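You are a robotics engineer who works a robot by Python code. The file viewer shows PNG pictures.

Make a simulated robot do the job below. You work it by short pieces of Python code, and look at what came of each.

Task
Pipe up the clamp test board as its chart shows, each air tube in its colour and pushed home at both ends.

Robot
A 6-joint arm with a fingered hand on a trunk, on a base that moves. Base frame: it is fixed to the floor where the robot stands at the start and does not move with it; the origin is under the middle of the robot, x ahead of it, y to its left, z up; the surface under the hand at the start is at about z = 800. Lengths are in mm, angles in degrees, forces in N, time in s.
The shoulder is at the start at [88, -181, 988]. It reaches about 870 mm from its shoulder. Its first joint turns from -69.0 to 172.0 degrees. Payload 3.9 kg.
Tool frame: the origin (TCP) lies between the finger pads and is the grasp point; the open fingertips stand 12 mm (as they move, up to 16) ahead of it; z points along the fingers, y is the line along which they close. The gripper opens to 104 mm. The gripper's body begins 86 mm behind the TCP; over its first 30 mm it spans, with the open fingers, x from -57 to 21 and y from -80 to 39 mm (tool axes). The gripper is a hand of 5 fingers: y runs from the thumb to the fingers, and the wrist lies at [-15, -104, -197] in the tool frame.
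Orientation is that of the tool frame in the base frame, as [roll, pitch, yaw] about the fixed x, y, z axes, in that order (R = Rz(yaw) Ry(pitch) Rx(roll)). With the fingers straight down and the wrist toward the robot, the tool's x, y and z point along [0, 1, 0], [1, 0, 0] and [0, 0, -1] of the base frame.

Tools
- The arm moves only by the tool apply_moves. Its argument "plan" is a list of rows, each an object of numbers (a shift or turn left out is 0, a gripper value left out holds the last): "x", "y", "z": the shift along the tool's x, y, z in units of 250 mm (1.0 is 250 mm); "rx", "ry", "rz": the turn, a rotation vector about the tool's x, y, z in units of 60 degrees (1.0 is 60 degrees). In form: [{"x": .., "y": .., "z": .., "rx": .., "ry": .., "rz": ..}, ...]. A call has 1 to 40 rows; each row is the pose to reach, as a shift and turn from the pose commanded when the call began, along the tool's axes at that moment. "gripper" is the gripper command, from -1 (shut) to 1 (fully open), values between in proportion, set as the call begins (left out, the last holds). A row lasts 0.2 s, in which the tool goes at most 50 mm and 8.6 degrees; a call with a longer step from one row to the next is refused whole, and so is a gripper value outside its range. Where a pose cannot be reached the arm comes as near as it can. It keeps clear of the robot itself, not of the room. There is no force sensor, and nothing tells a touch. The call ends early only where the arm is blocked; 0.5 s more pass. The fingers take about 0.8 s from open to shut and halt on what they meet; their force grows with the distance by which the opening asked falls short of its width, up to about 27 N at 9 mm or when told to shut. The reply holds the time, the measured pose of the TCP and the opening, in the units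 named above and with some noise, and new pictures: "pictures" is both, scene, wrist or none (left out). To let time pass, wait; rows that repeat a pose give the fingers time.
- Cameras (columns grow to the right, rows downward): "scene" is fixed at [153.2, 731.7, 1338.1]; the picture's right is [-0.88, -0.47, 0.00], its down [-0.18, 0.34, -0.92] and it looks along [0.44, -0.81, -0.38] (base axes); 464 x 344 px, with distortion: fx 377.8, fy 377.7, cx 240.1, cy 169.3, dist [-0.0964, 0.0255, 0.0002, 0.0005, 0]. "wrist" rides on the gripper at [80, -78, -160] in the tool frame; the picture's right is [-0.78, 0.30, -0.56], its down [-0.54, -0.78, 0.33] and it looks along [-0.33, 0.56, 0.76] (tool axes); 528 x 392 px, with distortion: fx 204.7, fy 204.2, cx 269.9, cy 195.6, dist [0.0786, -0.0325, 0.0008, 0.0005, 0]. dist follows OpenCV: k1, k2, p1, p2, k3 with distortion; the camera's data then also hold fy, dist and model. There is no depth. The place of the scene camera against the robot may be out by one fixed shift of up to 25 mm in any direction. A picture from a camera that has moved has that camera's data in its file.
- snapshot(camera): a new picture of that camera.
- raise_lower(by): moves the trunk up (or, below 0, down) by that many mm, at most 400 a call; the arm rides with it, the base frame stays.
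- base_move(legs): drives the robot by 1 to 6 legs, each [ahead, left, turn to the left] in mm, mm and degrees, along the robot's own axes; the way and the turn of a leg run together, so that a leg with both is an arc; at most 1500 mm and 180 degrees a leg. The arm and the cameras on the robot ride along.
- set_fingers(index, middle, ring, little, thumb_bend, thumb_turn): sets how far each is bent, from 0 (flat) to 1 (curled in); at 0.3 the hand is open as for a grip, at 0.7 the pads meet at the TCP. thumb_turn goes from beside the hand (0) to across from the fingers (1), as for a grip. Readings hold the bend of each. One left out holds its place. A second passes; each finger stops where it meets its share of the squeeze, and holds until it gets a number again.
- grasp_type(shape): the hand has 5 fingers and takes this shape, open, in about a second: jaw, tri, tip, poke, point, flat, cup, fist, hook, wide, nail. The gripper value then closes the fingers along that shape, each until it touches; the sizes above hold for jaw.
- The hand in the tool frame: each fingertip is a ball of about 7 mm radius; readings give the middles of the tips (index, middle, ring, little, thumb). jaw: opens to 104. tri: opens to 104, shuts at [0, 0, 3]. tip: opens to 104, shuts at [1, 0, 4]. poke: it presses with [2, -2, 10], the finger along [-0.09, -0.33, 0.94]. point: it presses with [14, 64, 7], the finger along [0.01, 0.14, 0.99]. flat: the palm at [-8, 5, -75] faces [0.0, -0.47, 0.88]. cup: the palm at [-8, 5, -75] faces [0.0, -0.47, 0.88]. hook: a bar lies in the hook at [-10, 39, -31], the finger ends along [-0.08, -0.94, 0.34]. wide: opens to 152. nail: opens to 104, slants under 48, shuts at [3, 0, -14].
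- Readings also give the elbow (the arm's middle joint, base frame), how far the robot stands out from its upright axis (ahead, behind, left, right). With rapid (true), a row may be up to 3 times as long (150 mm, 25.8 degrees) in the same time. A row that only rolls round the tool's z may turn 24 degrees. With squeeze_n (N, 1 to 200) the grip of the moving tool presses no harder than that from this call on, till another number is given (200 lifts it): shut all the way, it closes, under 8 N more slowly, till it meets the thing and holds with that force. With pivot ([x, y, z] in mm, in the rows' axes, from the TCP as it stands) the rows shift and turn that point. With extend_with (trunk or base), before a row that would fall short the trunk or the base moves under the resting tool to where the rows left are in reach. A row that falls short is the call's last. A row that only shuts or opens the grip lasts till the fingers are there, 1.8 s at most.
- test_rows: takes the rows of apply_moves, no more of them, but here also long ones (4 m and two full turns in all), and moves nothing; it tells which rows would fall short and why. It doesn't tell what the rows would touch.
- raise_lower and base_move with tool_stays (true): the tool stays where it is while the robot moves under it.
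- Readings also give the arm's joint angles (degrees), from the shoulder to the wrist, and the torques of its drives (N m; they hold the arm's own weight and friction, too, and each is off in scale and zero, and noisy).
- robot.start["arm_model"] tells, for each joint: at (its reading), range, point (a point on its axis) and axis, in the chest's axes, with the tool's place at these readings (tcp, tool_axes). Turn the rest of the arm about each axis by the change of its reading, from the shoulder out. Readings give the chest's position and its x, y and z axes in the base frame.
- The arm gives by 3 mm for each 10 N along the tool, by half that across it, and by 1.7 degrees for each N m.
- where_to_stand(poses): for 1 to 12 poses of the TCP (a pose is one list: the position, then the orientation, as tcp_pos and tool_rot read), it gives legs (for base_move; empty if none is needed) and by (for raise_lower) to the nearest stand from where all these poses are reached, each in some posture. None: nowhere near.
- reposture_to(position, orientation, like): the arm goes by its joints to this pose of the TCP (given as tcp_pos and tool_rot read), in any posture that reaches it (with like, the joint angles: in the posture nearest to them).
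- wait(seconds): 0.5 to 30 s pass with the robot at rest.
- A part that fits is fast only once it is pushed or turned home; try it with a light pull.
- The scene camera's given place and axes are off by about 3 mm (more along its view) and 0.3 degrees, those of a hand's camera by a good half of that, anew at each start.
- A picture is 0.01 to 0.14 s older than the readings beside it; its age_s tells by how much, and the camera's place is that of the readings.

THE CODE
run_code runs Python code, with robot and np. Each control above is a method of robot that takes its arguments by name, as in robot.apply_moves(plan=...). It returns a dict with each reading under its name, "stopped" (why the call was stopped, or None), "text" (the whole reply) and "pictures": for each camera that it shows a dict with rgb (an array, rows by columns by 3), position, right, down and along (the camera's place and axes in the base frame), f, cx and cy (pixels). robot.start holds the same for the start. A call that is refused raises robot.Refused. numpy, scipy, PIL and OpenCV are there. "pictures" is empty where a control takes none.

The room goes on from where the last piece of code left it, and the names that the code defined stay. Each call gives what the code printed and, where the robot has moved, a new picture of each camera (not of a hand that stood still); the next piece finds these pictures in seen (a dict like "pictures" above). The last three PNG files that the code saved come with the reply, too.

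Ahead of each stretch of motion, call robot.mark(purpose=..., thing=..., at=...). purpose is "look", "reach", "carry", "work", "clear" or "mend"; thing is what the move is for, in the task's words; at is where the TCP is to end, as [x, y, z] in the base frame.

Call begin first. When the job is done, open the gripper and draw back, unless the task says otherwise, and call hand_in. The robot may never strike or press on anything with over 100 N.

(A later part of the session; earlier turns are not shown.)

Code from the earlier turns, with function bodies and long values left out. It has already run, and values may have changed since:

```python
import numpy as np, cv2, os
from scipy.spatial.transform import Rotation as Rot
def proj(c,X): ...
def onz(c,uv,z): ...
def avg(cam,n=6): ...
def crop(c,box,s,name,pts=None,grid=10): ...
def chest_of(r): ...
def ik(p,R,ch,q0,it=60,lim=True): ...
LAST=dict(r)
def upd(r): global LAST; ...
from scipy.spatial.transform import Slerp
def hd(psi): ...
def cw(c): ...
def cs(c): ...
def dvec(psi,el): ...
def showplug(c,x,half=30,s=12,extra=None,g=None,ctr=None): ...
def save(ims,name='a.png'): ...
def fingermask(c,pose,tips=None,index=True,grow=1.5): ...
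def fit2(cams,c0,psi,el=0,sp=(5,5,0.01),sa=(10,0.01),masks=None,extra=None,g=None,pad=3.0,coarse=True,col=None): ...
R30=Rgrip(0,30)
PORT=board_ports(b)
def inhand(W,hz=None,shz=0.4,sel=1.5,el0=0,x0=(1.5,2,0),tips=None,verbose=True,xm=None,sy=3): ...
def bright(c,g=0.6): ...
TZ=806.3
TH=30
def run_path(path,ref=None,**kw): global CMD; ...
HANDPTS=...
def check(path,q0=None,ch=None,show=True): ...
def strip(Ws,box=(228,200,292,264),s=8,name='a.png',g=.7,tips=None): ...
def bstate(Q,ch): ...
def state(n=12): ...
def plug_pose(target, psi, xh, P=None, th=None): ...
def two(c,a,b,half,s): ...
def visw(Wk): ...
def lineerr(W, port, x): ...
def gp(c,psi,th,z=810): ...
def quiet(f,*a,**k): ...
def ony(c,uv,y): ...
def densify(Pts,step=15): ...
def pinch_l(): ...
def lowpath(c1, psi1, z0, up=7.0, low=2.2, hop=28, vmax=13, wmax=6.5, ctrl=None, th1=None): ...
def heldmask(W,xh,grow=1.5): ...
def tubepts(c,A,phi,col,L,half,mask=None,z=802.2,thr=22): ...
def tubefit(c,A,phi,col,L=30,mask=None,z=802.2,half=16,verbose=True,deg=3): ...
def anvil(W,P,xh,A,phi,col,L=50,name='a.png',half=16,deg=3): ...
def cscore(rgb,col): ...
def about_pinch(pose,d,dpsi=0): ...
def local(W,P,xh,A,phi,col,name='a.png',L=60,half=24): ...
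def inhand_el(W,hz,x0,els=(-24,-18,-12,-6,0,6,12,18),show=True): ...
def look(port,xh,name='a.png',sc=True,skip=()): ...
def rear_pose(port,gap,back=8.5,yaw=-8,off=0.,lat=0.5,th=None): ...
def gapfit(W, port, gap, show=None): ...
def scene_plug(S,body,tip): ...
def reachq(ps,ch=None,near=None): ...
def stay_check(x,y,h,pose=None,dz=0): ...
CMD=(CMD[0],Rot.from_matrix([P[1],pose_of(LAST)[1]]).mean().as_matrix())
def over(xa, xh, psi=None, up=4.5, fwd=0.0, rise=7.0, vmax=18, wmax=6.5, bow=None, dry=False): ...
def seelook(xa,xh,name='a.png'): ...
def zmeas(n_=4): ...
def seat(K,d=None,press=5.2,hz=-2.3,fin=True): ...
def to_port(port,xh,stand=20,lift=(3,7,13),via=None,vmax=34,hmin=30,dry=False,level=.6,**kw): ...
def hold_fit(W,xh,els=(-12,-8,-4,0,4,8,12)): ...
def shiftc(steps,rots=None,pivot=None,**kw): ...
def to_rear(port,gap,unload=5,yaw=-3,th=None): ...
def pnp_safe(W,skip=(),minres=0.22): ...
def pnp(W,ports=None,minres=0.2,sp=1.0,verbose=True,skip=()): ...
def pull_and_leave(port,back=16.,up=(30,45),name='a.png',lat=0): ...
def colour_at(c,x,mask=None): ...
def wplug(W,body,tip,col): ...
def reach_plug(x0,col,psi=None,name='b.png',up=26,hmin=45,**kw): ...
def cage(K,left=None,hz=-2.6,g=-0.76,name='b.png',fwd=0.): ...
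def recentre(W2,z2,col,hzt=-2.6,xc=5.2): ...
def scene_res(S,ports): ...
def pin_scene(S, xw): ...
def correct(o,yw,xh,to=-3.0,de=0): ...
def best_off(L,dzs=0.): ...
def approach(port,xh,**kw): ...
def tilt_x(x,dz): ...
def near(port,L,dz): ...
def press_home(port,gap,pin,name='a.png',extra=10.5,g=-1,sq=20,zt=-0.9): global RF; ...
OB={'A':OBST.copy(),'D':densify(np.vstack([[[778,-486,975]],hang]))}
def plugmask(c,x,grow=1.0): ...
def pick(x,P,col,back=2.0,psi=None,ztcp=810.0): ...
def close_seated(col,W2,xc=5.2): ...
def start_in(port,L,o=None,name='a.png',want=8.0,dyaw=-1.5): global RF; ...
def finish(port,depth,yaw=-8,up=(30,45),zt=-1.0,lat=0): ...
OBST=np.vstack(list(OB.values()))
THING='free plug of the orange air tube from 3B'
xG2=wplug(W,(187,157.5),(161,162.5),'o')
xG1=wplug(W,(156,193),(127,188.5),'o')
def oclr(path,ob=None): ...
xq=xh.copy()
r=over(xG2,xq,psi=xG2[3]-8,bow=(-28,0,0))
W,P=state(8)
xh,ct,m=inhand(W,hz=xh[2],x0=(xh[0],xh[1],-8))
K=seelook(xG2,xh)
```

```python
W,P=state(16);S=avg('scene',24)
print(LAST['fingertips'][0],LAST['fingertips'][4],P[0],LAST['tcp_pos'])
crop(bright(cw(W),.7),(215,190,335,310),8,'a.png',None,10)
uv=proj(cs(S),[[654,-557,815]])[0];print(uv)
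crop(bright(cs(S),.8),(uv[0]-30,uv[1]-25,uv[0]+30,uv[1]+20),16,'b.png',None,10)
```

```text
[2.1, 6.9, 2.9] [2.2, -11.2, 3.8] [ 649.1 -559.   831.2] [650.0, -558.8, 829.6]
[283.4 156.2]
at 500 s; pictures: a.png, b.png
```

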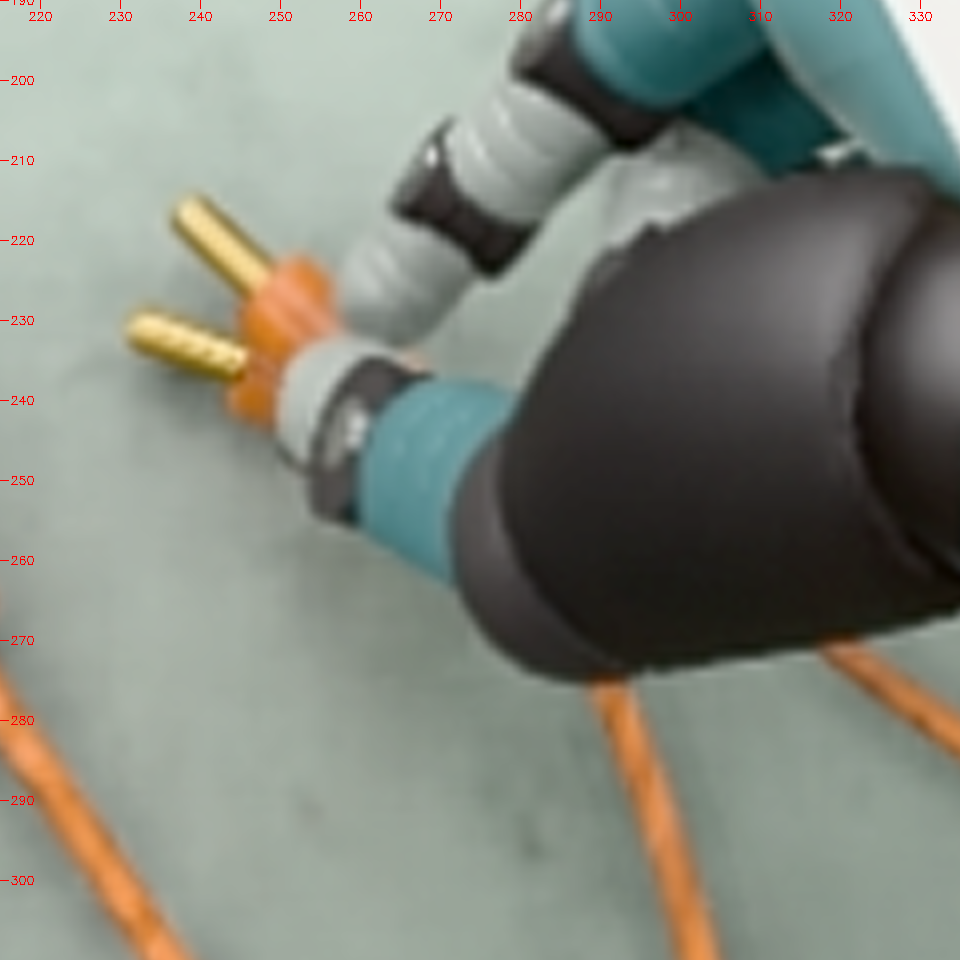

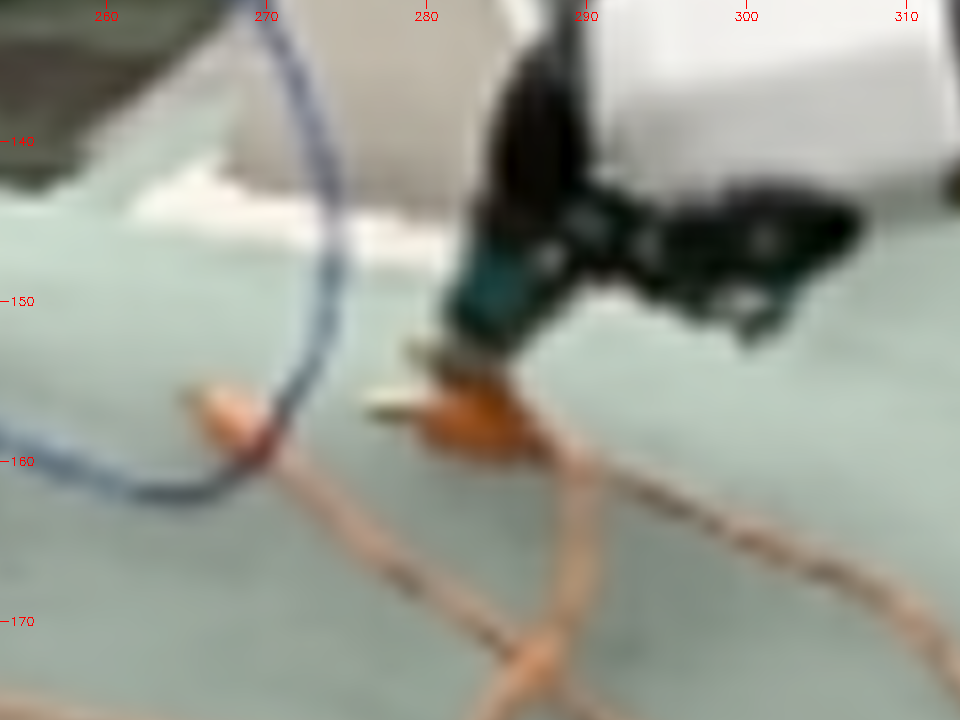

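```python
c=cw(W);m=fingermask(c,P)
xa=K['xa']
for z in (817,819.05,821,823):
    a,b=onz(c,[(254,232),(238.3,215.8)],z);ps=np.degrees(np.arctan2(*(b-a)[1::-1]));ctr=b-26.5*hd(ps)
    mm=m|plugmask(c,xa)&False
    yy,xx=np.mgrid[:392,:528];mm=m|((yy>235)&(xx<252))|((yy>228)&(xx<245))
    x,sd,e=fit2([c],[ctr[0],ctr[1],z],ps,masks=[mm],sa=(10,3));print(z,x,sd,'e %.1f'%e,'rel anvil',(x[:3]-xa[:3])@hd(xa[3]),(x[:3]-xa[:3])@hd(xa[3]+90))
    if z==819.05:xx_=x
tp=[P[0]+P[1]@np.array(LAST['fingertips'][i]) for i in (0,4)];print(tp,[np.linalg.norm(np.cross(t-xx_[:3],dvec(xx_[3],xx_[4]))) for t in tp])
save([two(c,xa,xx_,40,11)],'a.png')
```

```text
817 [ 656.4 -558.4  817.   -39.1    0.7] [0.2 0.2 0.  0.8 1.6] e 12.3 rel anvil 1.5225547168267204 0.6970857439469897
819.05 [ 656.3 -557.4  819.1  -39.3    0.2] [0.2 0.2 0.  0.8 1.6] e 12.2 rel anvil 1.245426715868795 1.6107730085463048
821 [ 656.2 -556.5  821.   -39.6   -0.3] [0.2 0.2 0.  0.8 1.5] e 12.2 rel anvil 0.983121891311328 2.4813357232292614
823 [ 656.1 -555.6  823.   -39.8   -0.8] [0.2 0.2 0.  0.8 1.5] e 12.1 rel anvil 0.7143809760880271 3.3715125658624028
[array([ 651.3, -566.3,  829.6]), array([ 654.5, -548.5,  828.9])] [np.float64(14.597345837933988), np.float64(11.44224322544371)]
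at 500 s; pictures: a.png
```

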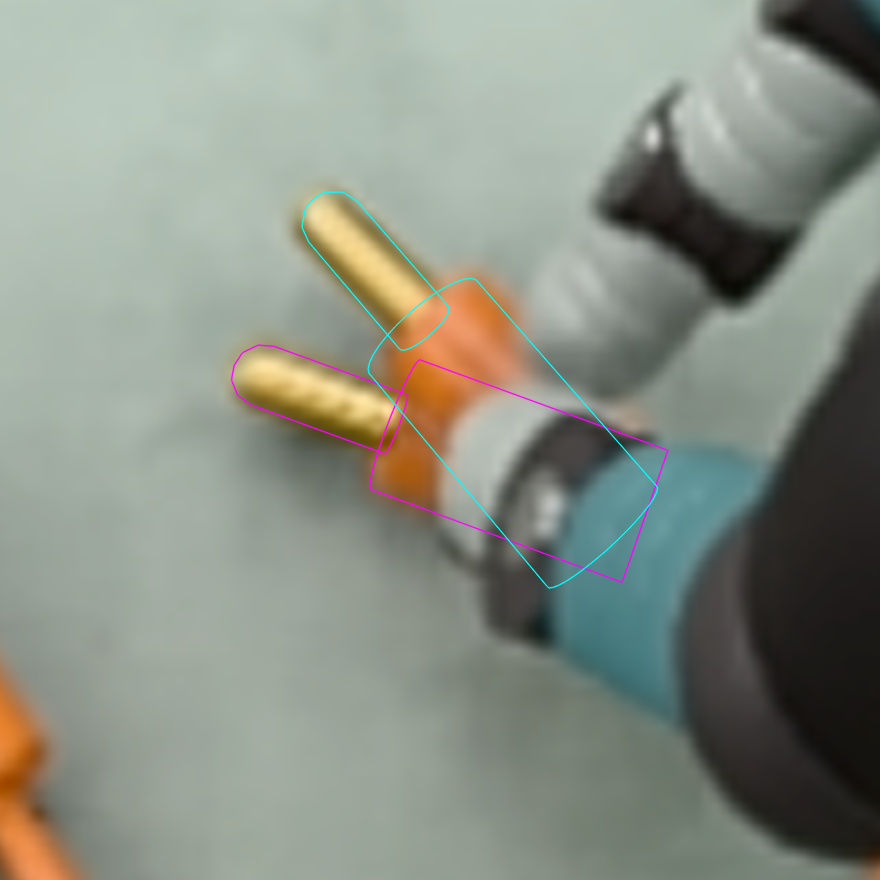

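```python
X=xx_[:3]-0.8*hd(xx_[3]+90)
goal=plug_pose(X,xx_[3],np.array([5.2,1.6,-3.1,-7,0]));gp_=goal[0].copy();gp_[:2]+=(CMD[0]-P[0])[:2];gp_[2]=822.0
print(CMD[0],gp_)
sl=Slerp([0,1],Rot.from_matrix([CMD[1],goal[1]]));pv=R30.T@np.array([3.3,1.6,-2.]);a=CMD[0]+CMD[1]@pv;b=gp_+goal[1]@pv
path=[]
for f,fz in ((.35,.65),(.7,1),(1,1)):
    R=sl(f).as_matrix();p=a+(b-a)*np.array([fz,fz,fz]);path.append((p-R@pv,R))
check(path)
robot.mark(purpose='mend',thing='seat the plug deeper in the pinch',at=gp_.round(0).tolist())
r=run_path(path,gripper=-0.76);z2,W2=zmeas(8)
print('hz %.1f'%(819.05-z2),r['fingertips'][0],r['fingertips'][4],'visw %.1f'%visw(W2)[3])
strip([W,W2],box=(222,204,286,264),s=8,name='b.png')
```

```text
[ 648.9 -558.1  829.1] [ 650.3 -555.7  822. ]
rows 3 ikerr 0.0 margin 28 sv 52 dq 9 board 73 table 26 q end [ 19.  40.   0.  48.  -6. -80. 144.]
hz -2.6 [0.9, 15.3, 4.2] [-0.2, -15.5, 3.6] visw 12.3
at 501 s; pictures: scene, wrist, b.png
```

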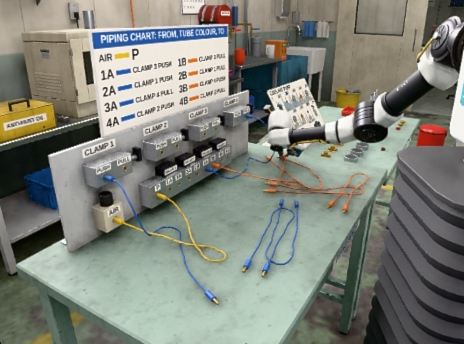

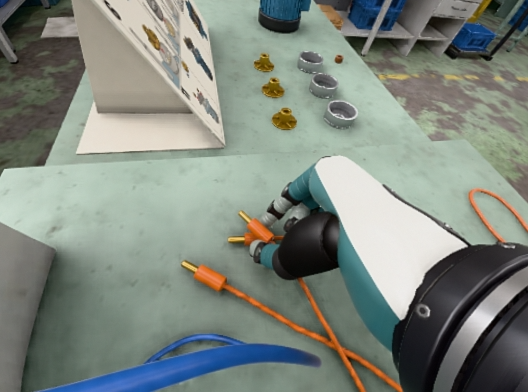

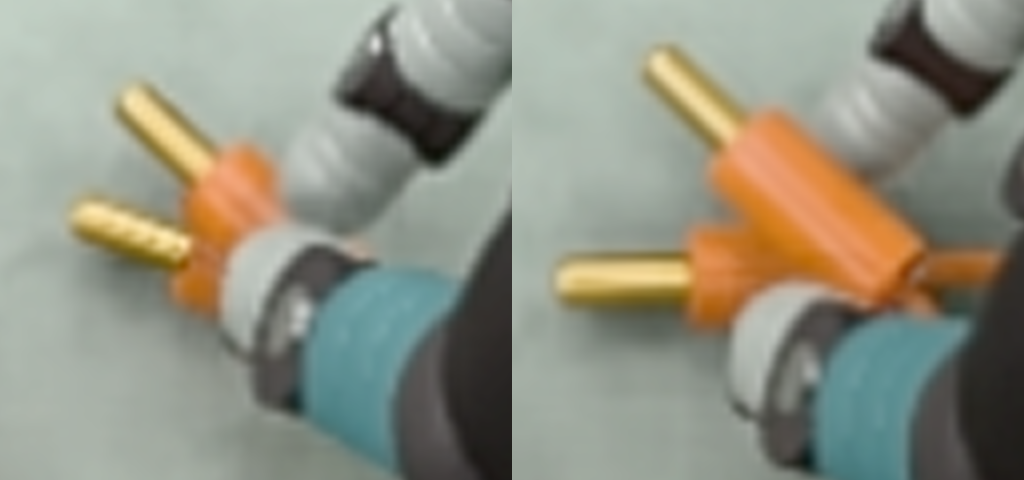

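```python
W,P=state(12);c=cw(W);m=fingermask(c,P)
yy,xx=np.mgrid[:392,:528];mm=m|((yy>231)&(xx<251))|((yy>237)&(xx<258))
a,b=onz(c,[(259,230),(240.3,211.5)],819.05);ps=np.degrees(np.arctan2(*(b-a)[1::-1]));ctr=b-26.5*hd(ps)
x,sd,e=fit2([c],[ctr[0],ctr[1],819.05],ps,masks=[mm],sa=(10,3));print(x,sd,e)
xa2,sd,e=fit2([c],[xa[0],xa[1],TZ],xa[3],masks=[m|plugmask(c,x,1.5)],sa=(3,.01),coarse=False);print(xa2,sd,e)
print('rel anvil',(x[:3]-xa2[:3])@hd(xa2[3]),(x[:3]-xa2[:3])@hd(xa2[3]+90))
tp=[P[0]+P[1]@np.array(LAST['fingertips'][i]) for i in (0,4)];print(tp,[((t-x[:3])@hd(x[3]),(t-x[:3])@hd(x[3]+90)) for t in tp])
hh=np.degrees(np.arctan2(P[1][1,0],P[1][0,0]));print('hand heading',hh,P[0],LAST['tcp_pos'],CMD[0])
save([two(c,xa2,x,40,11)],'a.png')
for h_ in (-40,-45,-50,-55):print(h_,reachq(gp(x,h_,TH,822),near=LAST['joint angles']))
```

```text
[ 655.3 -555.8  819.1  -43.4    1.7] [0.1 0.1 0.  0.5 1.2] 21.84943614815829
[ 656.6 -559.4  806.3  -10.     0. ] [0.1 0.2 0.  0.6 0. ] 7.148715294450909
rel anvil -1.8679386626415502 3.3698751258918014
[array([ 645.1, -570.5,  819. ]), array([ 660.5, -543.9,  819.1])] [(np.float64(2.698263535838771), np.float64(-17.765934586263942)), (np.float64(-4.372544134564391), np.float64(12.237513217032706))]
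hand heading -32.49638552097147 [ 650.9 -556.2  822.4] [649.5, -556.5, 822.0] [ 650.3 -555.7  822. ]
-40 ([28.0, 38.0, 0.0, 36.0, -11.0, -81.0, 147.0], 'mg 25 sv 37 board 61')
-45 ([36.0, 37.0, 0.0, 24.0, -14.0, -79.0, 150.0], 'mg 22 sv 22 board 55')
-50 None
-55 None
at 503 s; pictures: a.png
```

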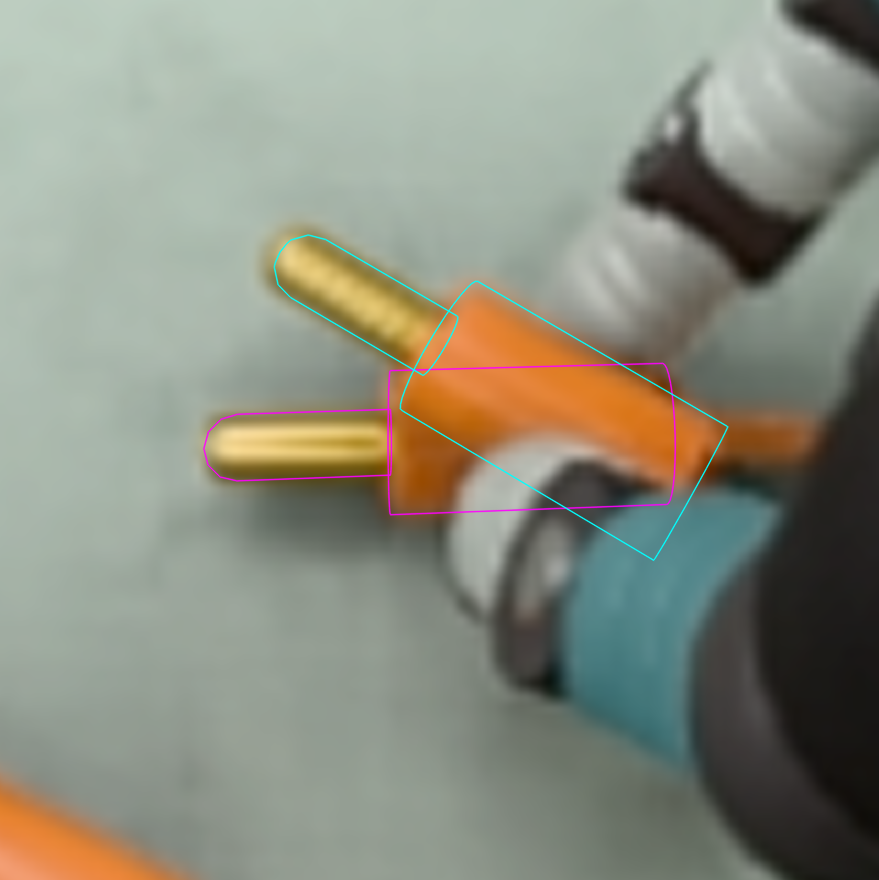

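```python
robot.mark(purpose='work',thing='seat the plug deeper in the pinch',at=CMD[0].round(0).tolist())
r=upd(robot.apply_moves(plan=[dict(x=0)]*4,gripper=-1,squeeze_n=8));z,W1=zmeas(8);hz=818.95-z
yy,xx=np.mgrid[:392,:528];xm=((yy>233)&(xx<248))
xh,ct,m=inhand(W1,hz=hz,x0=(5,1.8,-6),xm=xm);vw=visw(W1)[3];print('hz %.1f'%hz,r['fingertips'][0],r['fingertips'][4],'visw %.1f'%vw);strip([W,W1],box=(222,204,286,264),s=8,name='b.png')
save([showplug(bright(ct,.8),xh,36,10)],'c.png')
```

```text
in hand [ 3.8  2.6 -4.2 -9.4 -0.1] tip [32.3 -2.2 -4.2] e 11.1
hz -4.2 [0.9, 9.3, 3.5] [0.8, -11.1, 2.0] visw 6.3
at 504 s; pictures: scene, wrist, b.png, c.png
```

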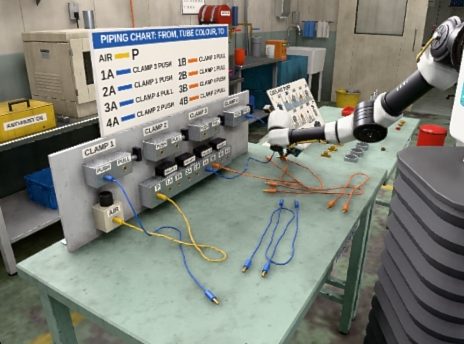

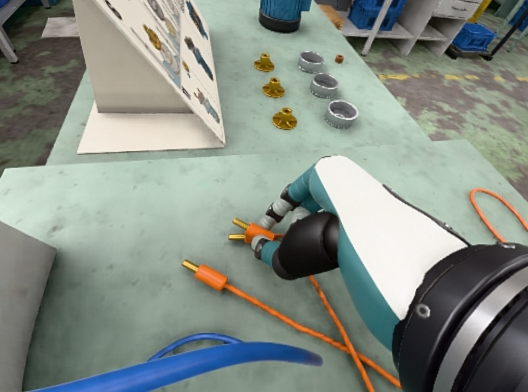

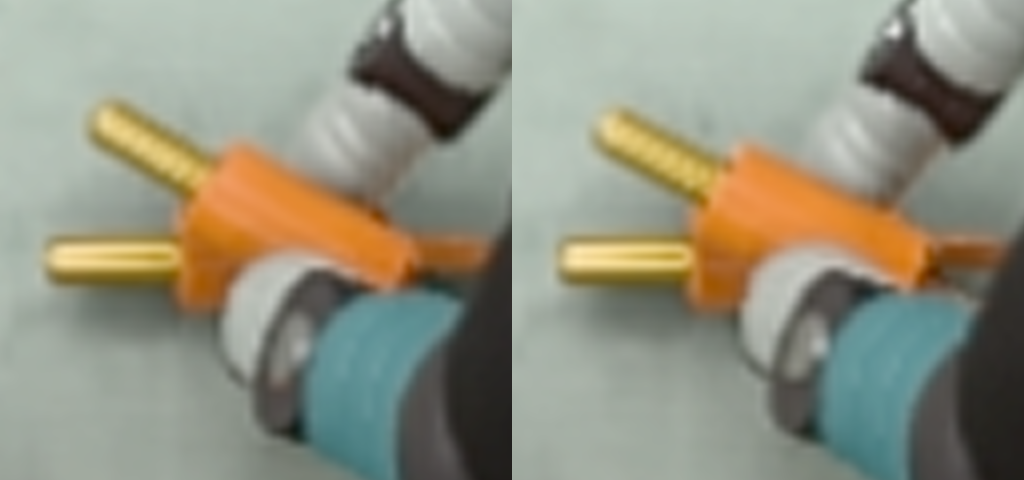

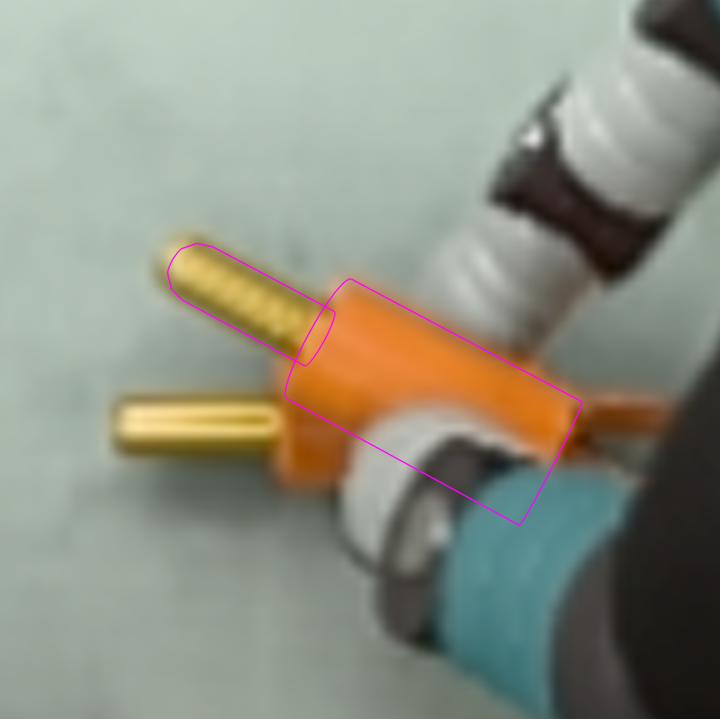

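```python
p0,R=CMD;d=-4.6*hd(xa2[3]+90)+1.5*hd(xa2[3])
robot.mark(purpose='mend',thing='seat the plug deeper in the pinch',at=(p0+d+[0,0,3.5]).round(0).tolist())
r=run_path([(p0+[0,0,3.2],R),(p0+d*.5+[0,0,4.5],R),(p0+d+[0,0,4.5],R)])
W,P=state(10);xm=((yy>234)&(xx<250))
xh,ct,m=inhand(W,hz=-5.5,x0=(4.5,2.3,-9),xm=xm);print(visw(W),r['fingertips'][0],r['fingertips'][4])
K=seelook(xa2,xh)
```

```text
in hand [ 3.7  1.9 -5.5 -9.4  0.1] tip [32.2 -2.8 -5.4] e 8.7
[263.  228.2 234.6   6.4] [0.9, 9.3, 3.5] [0.8, -11.1, 2.0]
visw 6.4 anvil [ 656.1 -559.8   -9.3] sd [0.1 0.2] held [ 655.1 -561.2  820.7] -41.8 | ahead -0.7 left -1.6 z 826.5 826.1486287487929 826.5
at 504 s; pictures: scene, wrist, a.png
```

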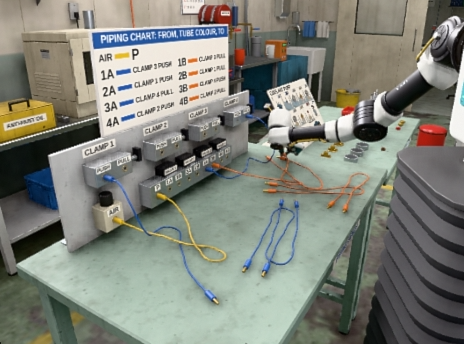

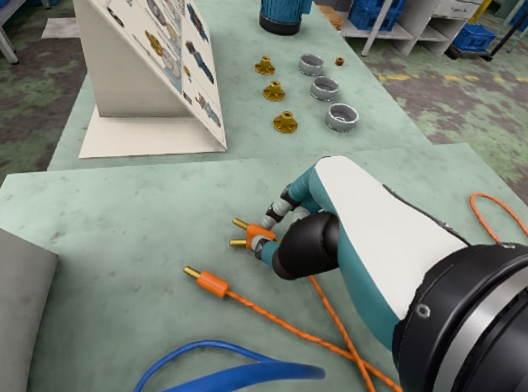

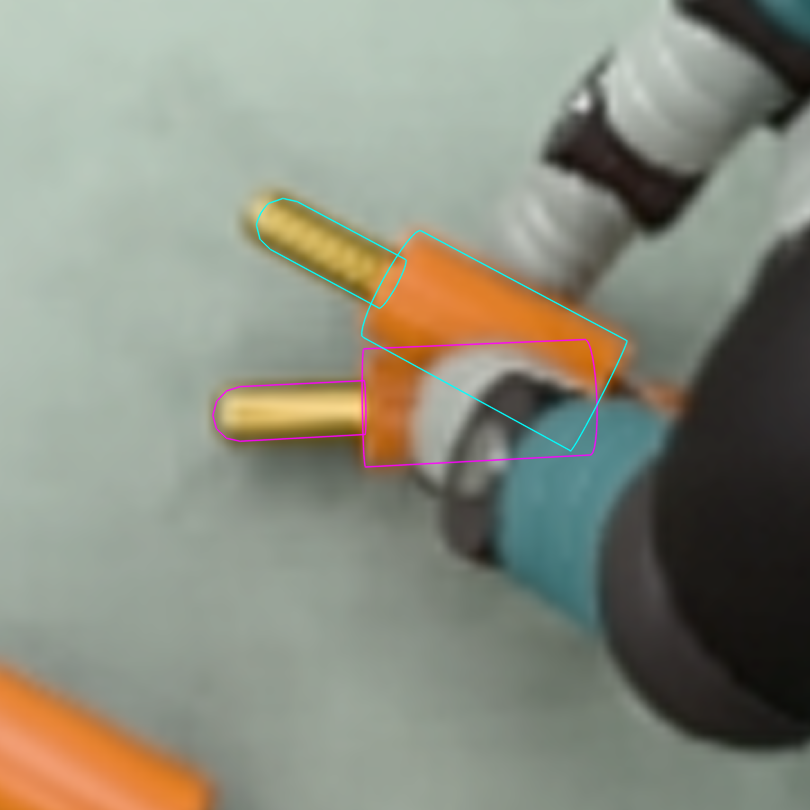

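```python
z2,W2=cage(K,left=0.5,hz=-3.0,g=-0.76)
```

```text
contact z 825.1 (expected 824.5) -> hz -2.5 [0.3, 10.5, 2.6] [0.8, -12.4, 2.6] visw 7.9
at 507 s; pictures: scene, wrist, b.png
```

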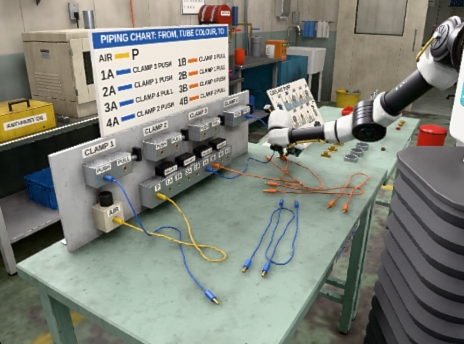

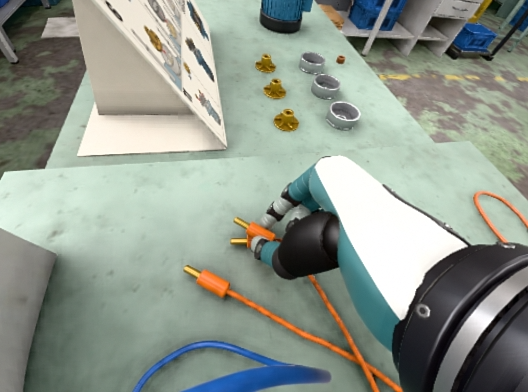

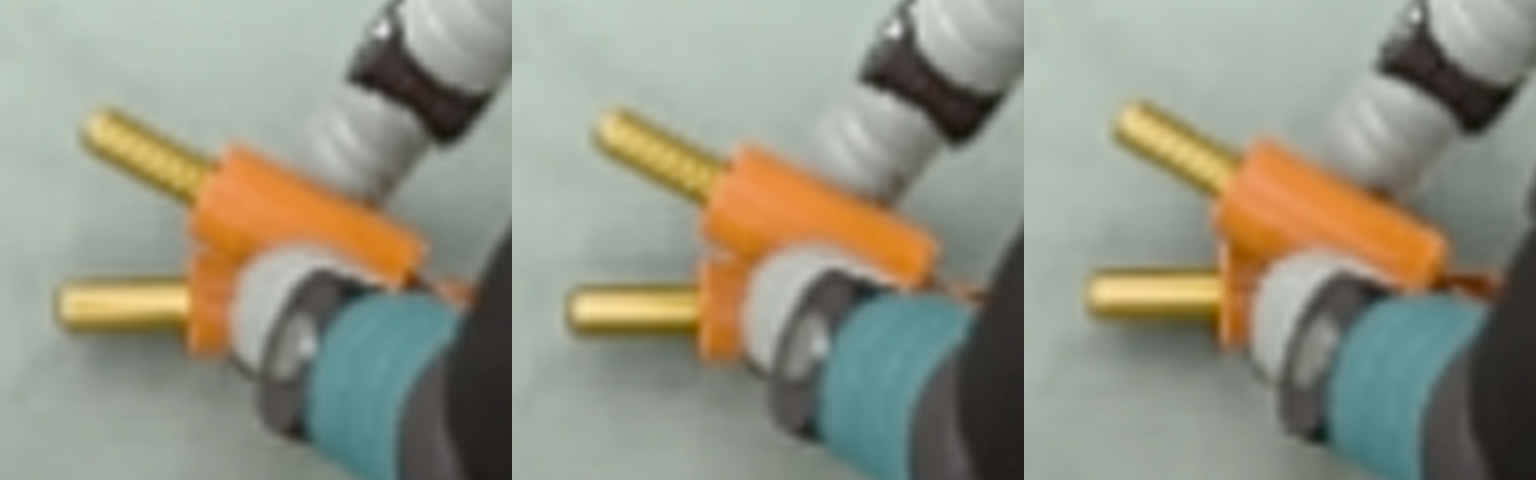

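```python
r=upd(robot.apply_moves(plan=[dict(x=0)]*4,gripper=-1,squeeze_n=8));z,W1=zmeas(10);hz=818.95-z
xm=((yy>234)&(xx<250))
xh,ct,m=inhand(W1,hz=hz,x0=(4.5,1.8,-8),xm=xm);vw=visw(W1)[3];print('hz %.1f'%hz,r['fingertips'][0],r['fingertips'][4],'visw %.1f'%vw);strip([W2,W1],box=(222,204,286,264),s=8,name='b.png')
xe,ct,m=inhand(W1,hz=hz,x0=(4.5,1.8,-8),xm=xm,sel=30)
save([showplug(bright(ct,.8),xh,30,10),showplug(bright(ct,.8),xe,30,10)],'c.png')
```

```text
in hand [ 3.1  2.5 -2.6 -6.7 -0. ] tip [31.8 -0.9 -2.7] e 8.0
hz -2.6 [0.7, 10.0, 3.0] [0.6, -10.2, 1.7] visw 6.1
in hand [ 3.1  2.5 -2.6 -6.8 -0.3] tip [31.8 -0.9 -2.8] e 8.0
at 508 s; pictures: scene, wrist, b.png, c.png
```

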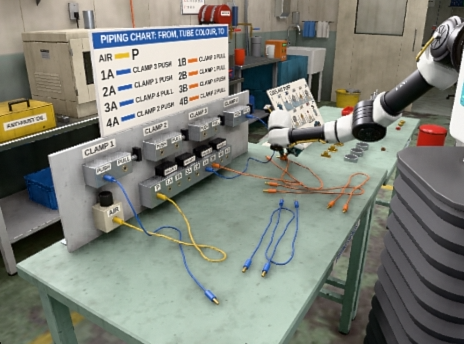

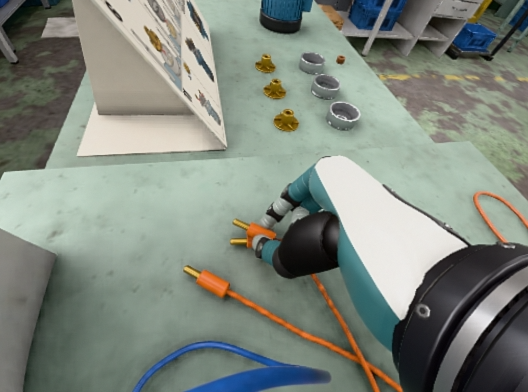

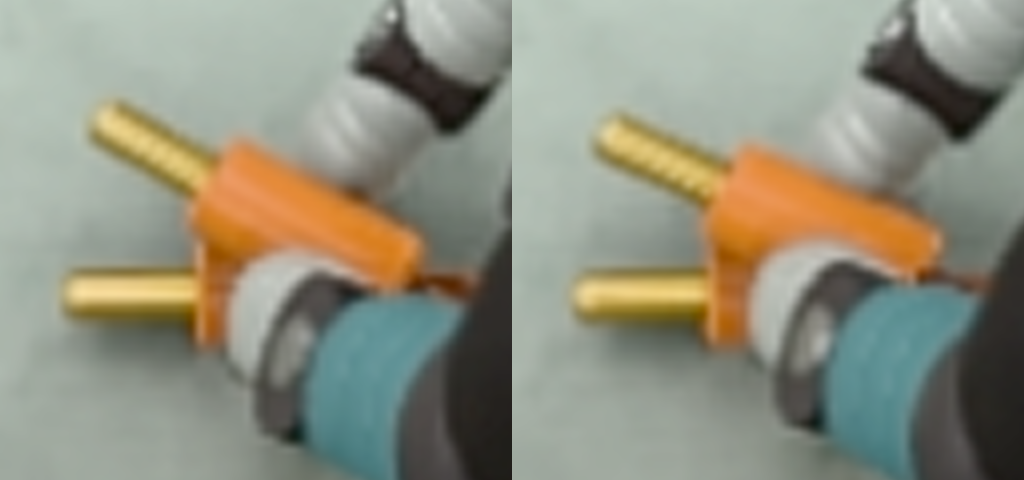

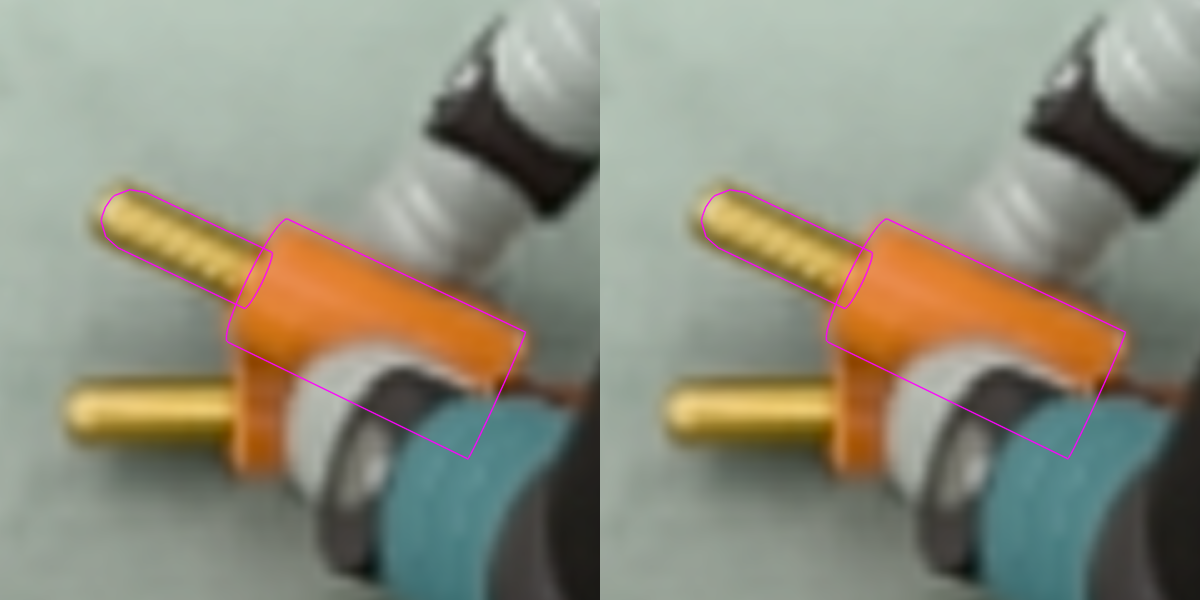

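```python
W,P=state(12);S=avg('scene',40);c=cw(W);s_=cs(S)
uv=proj(s_,[[660,-560,815]])[0];box=(uv[0]-22,uv[1]-12,uv[0]+14,uv[1]+10)
xa2=K['xa'];pts=[xa2[:3]+26*dvec(xa2[3],0),xG1[:3]+26*dvec(xG1[3],0)]
for z in (812,816,820,824):pts.append(onz(c,[(234.3,220.5)],z)[0])
print(np.array(pts))
crop(bright(s_,.8),box,30,'a.png',proj(s_,pts),5)
print(LAST['tcp_pos'],P[0],CMD[0])
```

```text
[[ 681.7 -564.   806.3]
 [ 715.3 -541.4  806.3]
 [ 677.1 -582.   812. ]
 [ 677.4 -580.1  816. ]
 [ 677.7 -578.2  820. ]
 [ 677.9 -576.3  824. ]]
[652.5, -559.5, 822.1] [ 651.8 -561.3  821.1] [ 651.1 -560.   822.1]
at 508 s; pictures: a.png
```

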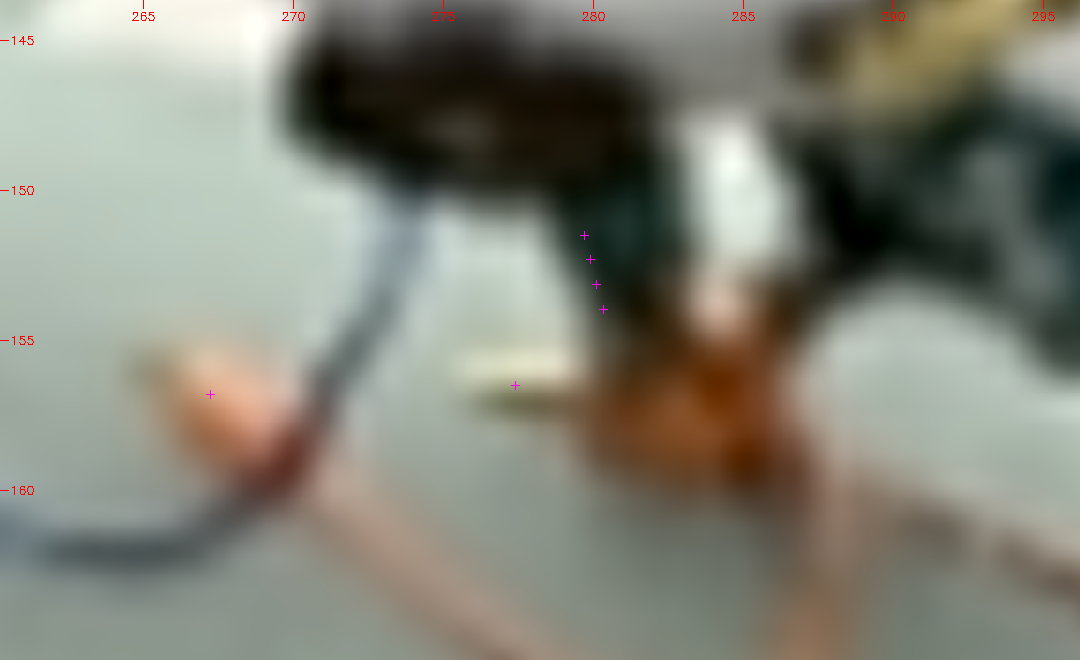

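```python
p0,R=CMD;sh=0.4*hd(-32+90)-1.0*hd(-38)
robot.mark(purpose='work',thing='seat the plug deeper in the pinch',at=(p0+[0,0,-2.2]).round(0).tolist())
r=run_path([(p0,R),(p0+sh*.5+[0,0,-1],R),(p0+sh+[0,0,-2.2],R)],gripper=-0.74);z2,W2=zmeas(8)
print('hz %.1f'%(819.05-z2),r['fingertips'][0],r['fingertips'][4],'visw',visw(W2))
strip([W,W2],box=(222,204,286,264),s=9,name='b.png')
```

```text
hz -0.7 [1.2, 11.3, 3.6] [0.1, -10.5, 2.0] visw [263.  226.3 235.4   9.1]
at 509 s; pictures: scene, wrist, b.png
```

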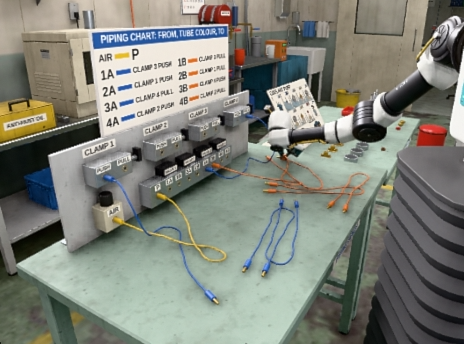

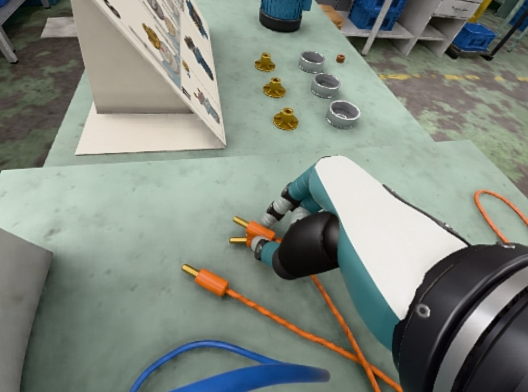

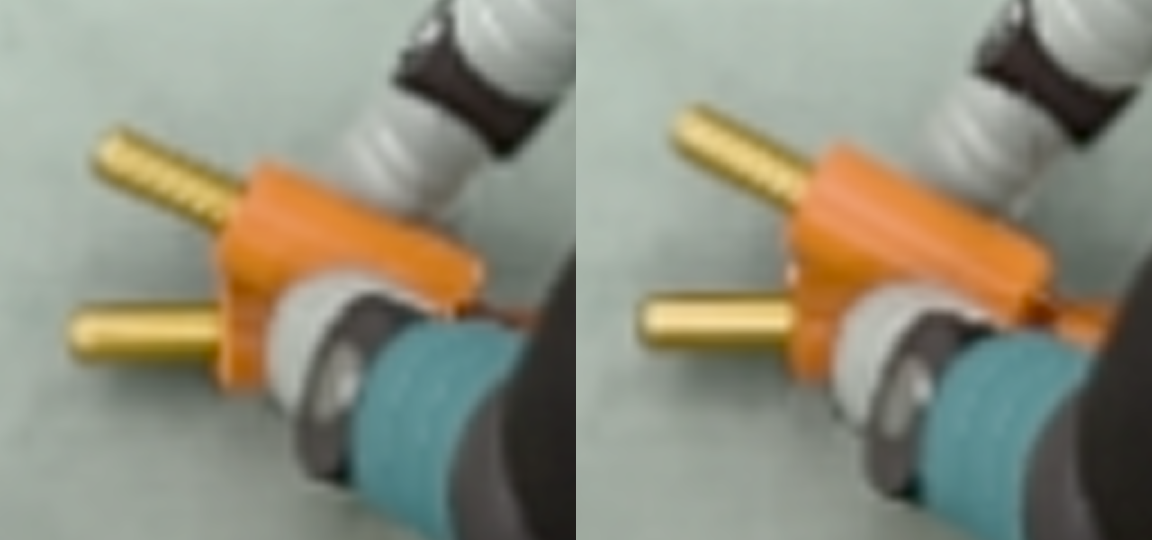

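```python
r=upd(robot.apply_moves(plan=[dict(x=0)]*4,gripper=-1,squeeze_n=8));z,W1=zmeas(10);hz=818.95-z
xm=((yy>234)&(xx<250))
xh,ct,m=inhand(W1,hz=-3.5,x0=(4.5,1.8,-8),xm=xm);vw=visw(W1);print('hz %.1f'%hz,r['fingertips'][0],r['fingertips'][4],'visw',vw);strip([W2,W1],box=(222,204,286,264),s=9,name='b.png')
```

```text
in hand [ 4.1  1.3 -3.5 -7.  -0.3] tip [32.8 -2.2 -3.6] e 10.2
hz -0.5 [0.8, 9.3, 2.7] [-0.3, -10.3, 1.4] visw [264.5 227.1 234.8   7.7]
at 510 s; pictures: scene, wrist, b.png
```

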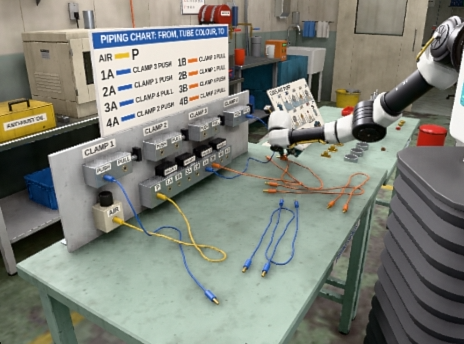

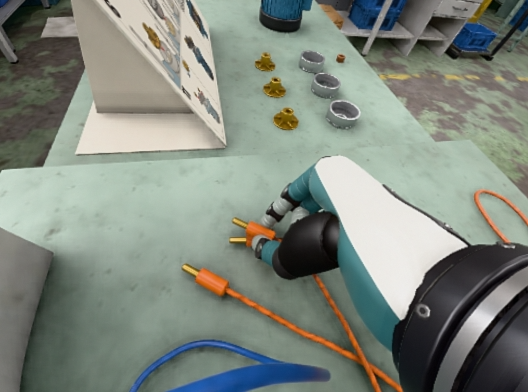

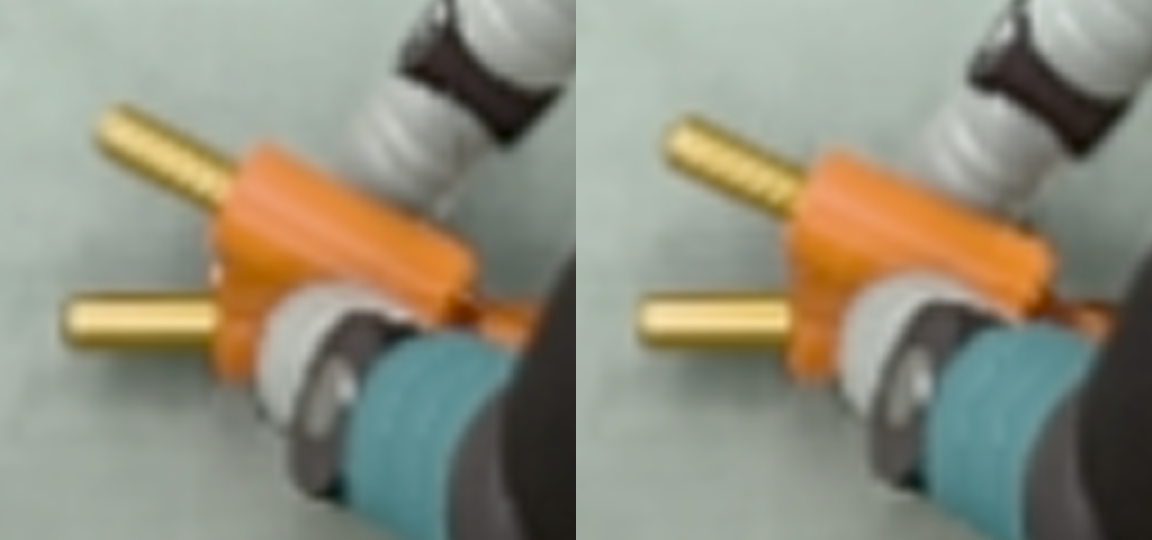

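```python
xh[3]=-5.;xh[1]=1.6
path=to_port('C4PUSH',xh,lift=(3,7,14,26,44),vmax=26,dry=True);print(oclr(path).round(0))
```

```text
[ 651. -559.  823.] [-32.  28.  -0.]
[ 651. -559.  827.] [-32.  28.  -0.]
[ 651. -559.  834.] [-32.  28.  -0.]
[ 651. -559.  846.] [-32.  28.  -0.]
[ 651. -559.  864.] [-32.  28.  -0.]
[ 657. -561.  875.] [-31.  29.  -0.]
[ 671. -553.  892.] [-28.  30.   0.]
[ 683. -532.  897.] [-23.  29.   2.]
[ 690. -509.  900.] [-19.  28.   2.]
[ 696. -487.  908.] [-14.  28.   3.]
[ 701. -471.  926.] [-10.  28.   2.]
[ 705. -459.  947.] [-7. 28.  1.]
[ 709. -446.  967.] [-3. 28. -0.]
[ 711. -431.  977.] [ 0. 28. -0.]
[ 712. -421.  978.] [ 2. 28. -0.]
[ 723. -422.  978.] [ 2. 28. -0.]
[ 730. -422.  978.] [ 2. 28. -0.]
[ 732. -422.  978.] [ 2. 28. -0.]
rows 18 ikerr 0.0 margin 23 sv 52 dq 4 board 40 table 27 q end [ 20.  44.   0.  80.  -2. -89. 114.]
[ 6.  6.  8.  9. 13. 13.  9.  6.  9. 19.  8.  1. 13. 28. 34. 31. 29. 28.]
at 510 s; pictures: none, as the robot has not moved
```

```python
W,P=state(8);S=avg('scene',24);s_=cs(S);c=cw(W)
D_=OB['D'];print(D_.round(0))
crop(bright(s_,.8),(225,90,315,180),10,'a.png',proj(s_,D_),10)
crop(bright(c,.8),(0,250,400,392),2.6,'b.png',[p for p in proj(c,D_) if abs(p).max()<2000],20)
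print(HANDPTS)
```

```text
[[ 778. -486.  975.]
 [ 763. -486.  975.]
 [ 748. -486.  975.]
 [ 734. -486.  970.]
 [ 721. -486.  964.]
 [ 708. -486.  957.]
 [ 699. -486.  945.]
 [ 689. -486.  934.]
 [ 680. -486.  922.]
 [ 675. -486.  908.]
 [ 671. -486.  894.]
 [ 667. -486.  879.]
 [ 666. -486.  865.]
 [ 669. -486.  850.]
 [ 671. -486.  836.]]
[[   0.    20.     4.     8. ]
 [   0.   -20.     3.     8. ]
 [   3.    33.   -13.     9. ]
 [   8.    42.   -38.    11. ]
 [  12.    20.   -85.    13. ]
 [  -9.    28.   -33.     9.5]
 [ -27.    25.   -36.     9.5]
 [ -41.    17.   -47.     9.5]
 [ -45.    10.   -90.    14. ]
 [   5.   -36.   -20.    10. ]
 [   8.   -50.   -60.    15. ]
 [   8.   -45.  -105.    18. ]
 [ -15.   -50.  -130.    42. ]
 [  80.   -78.  -160.    20. ]
 [ -15.  -104.  -197.    55. ]]
at 510 s; pictures: a.png, b.png
```

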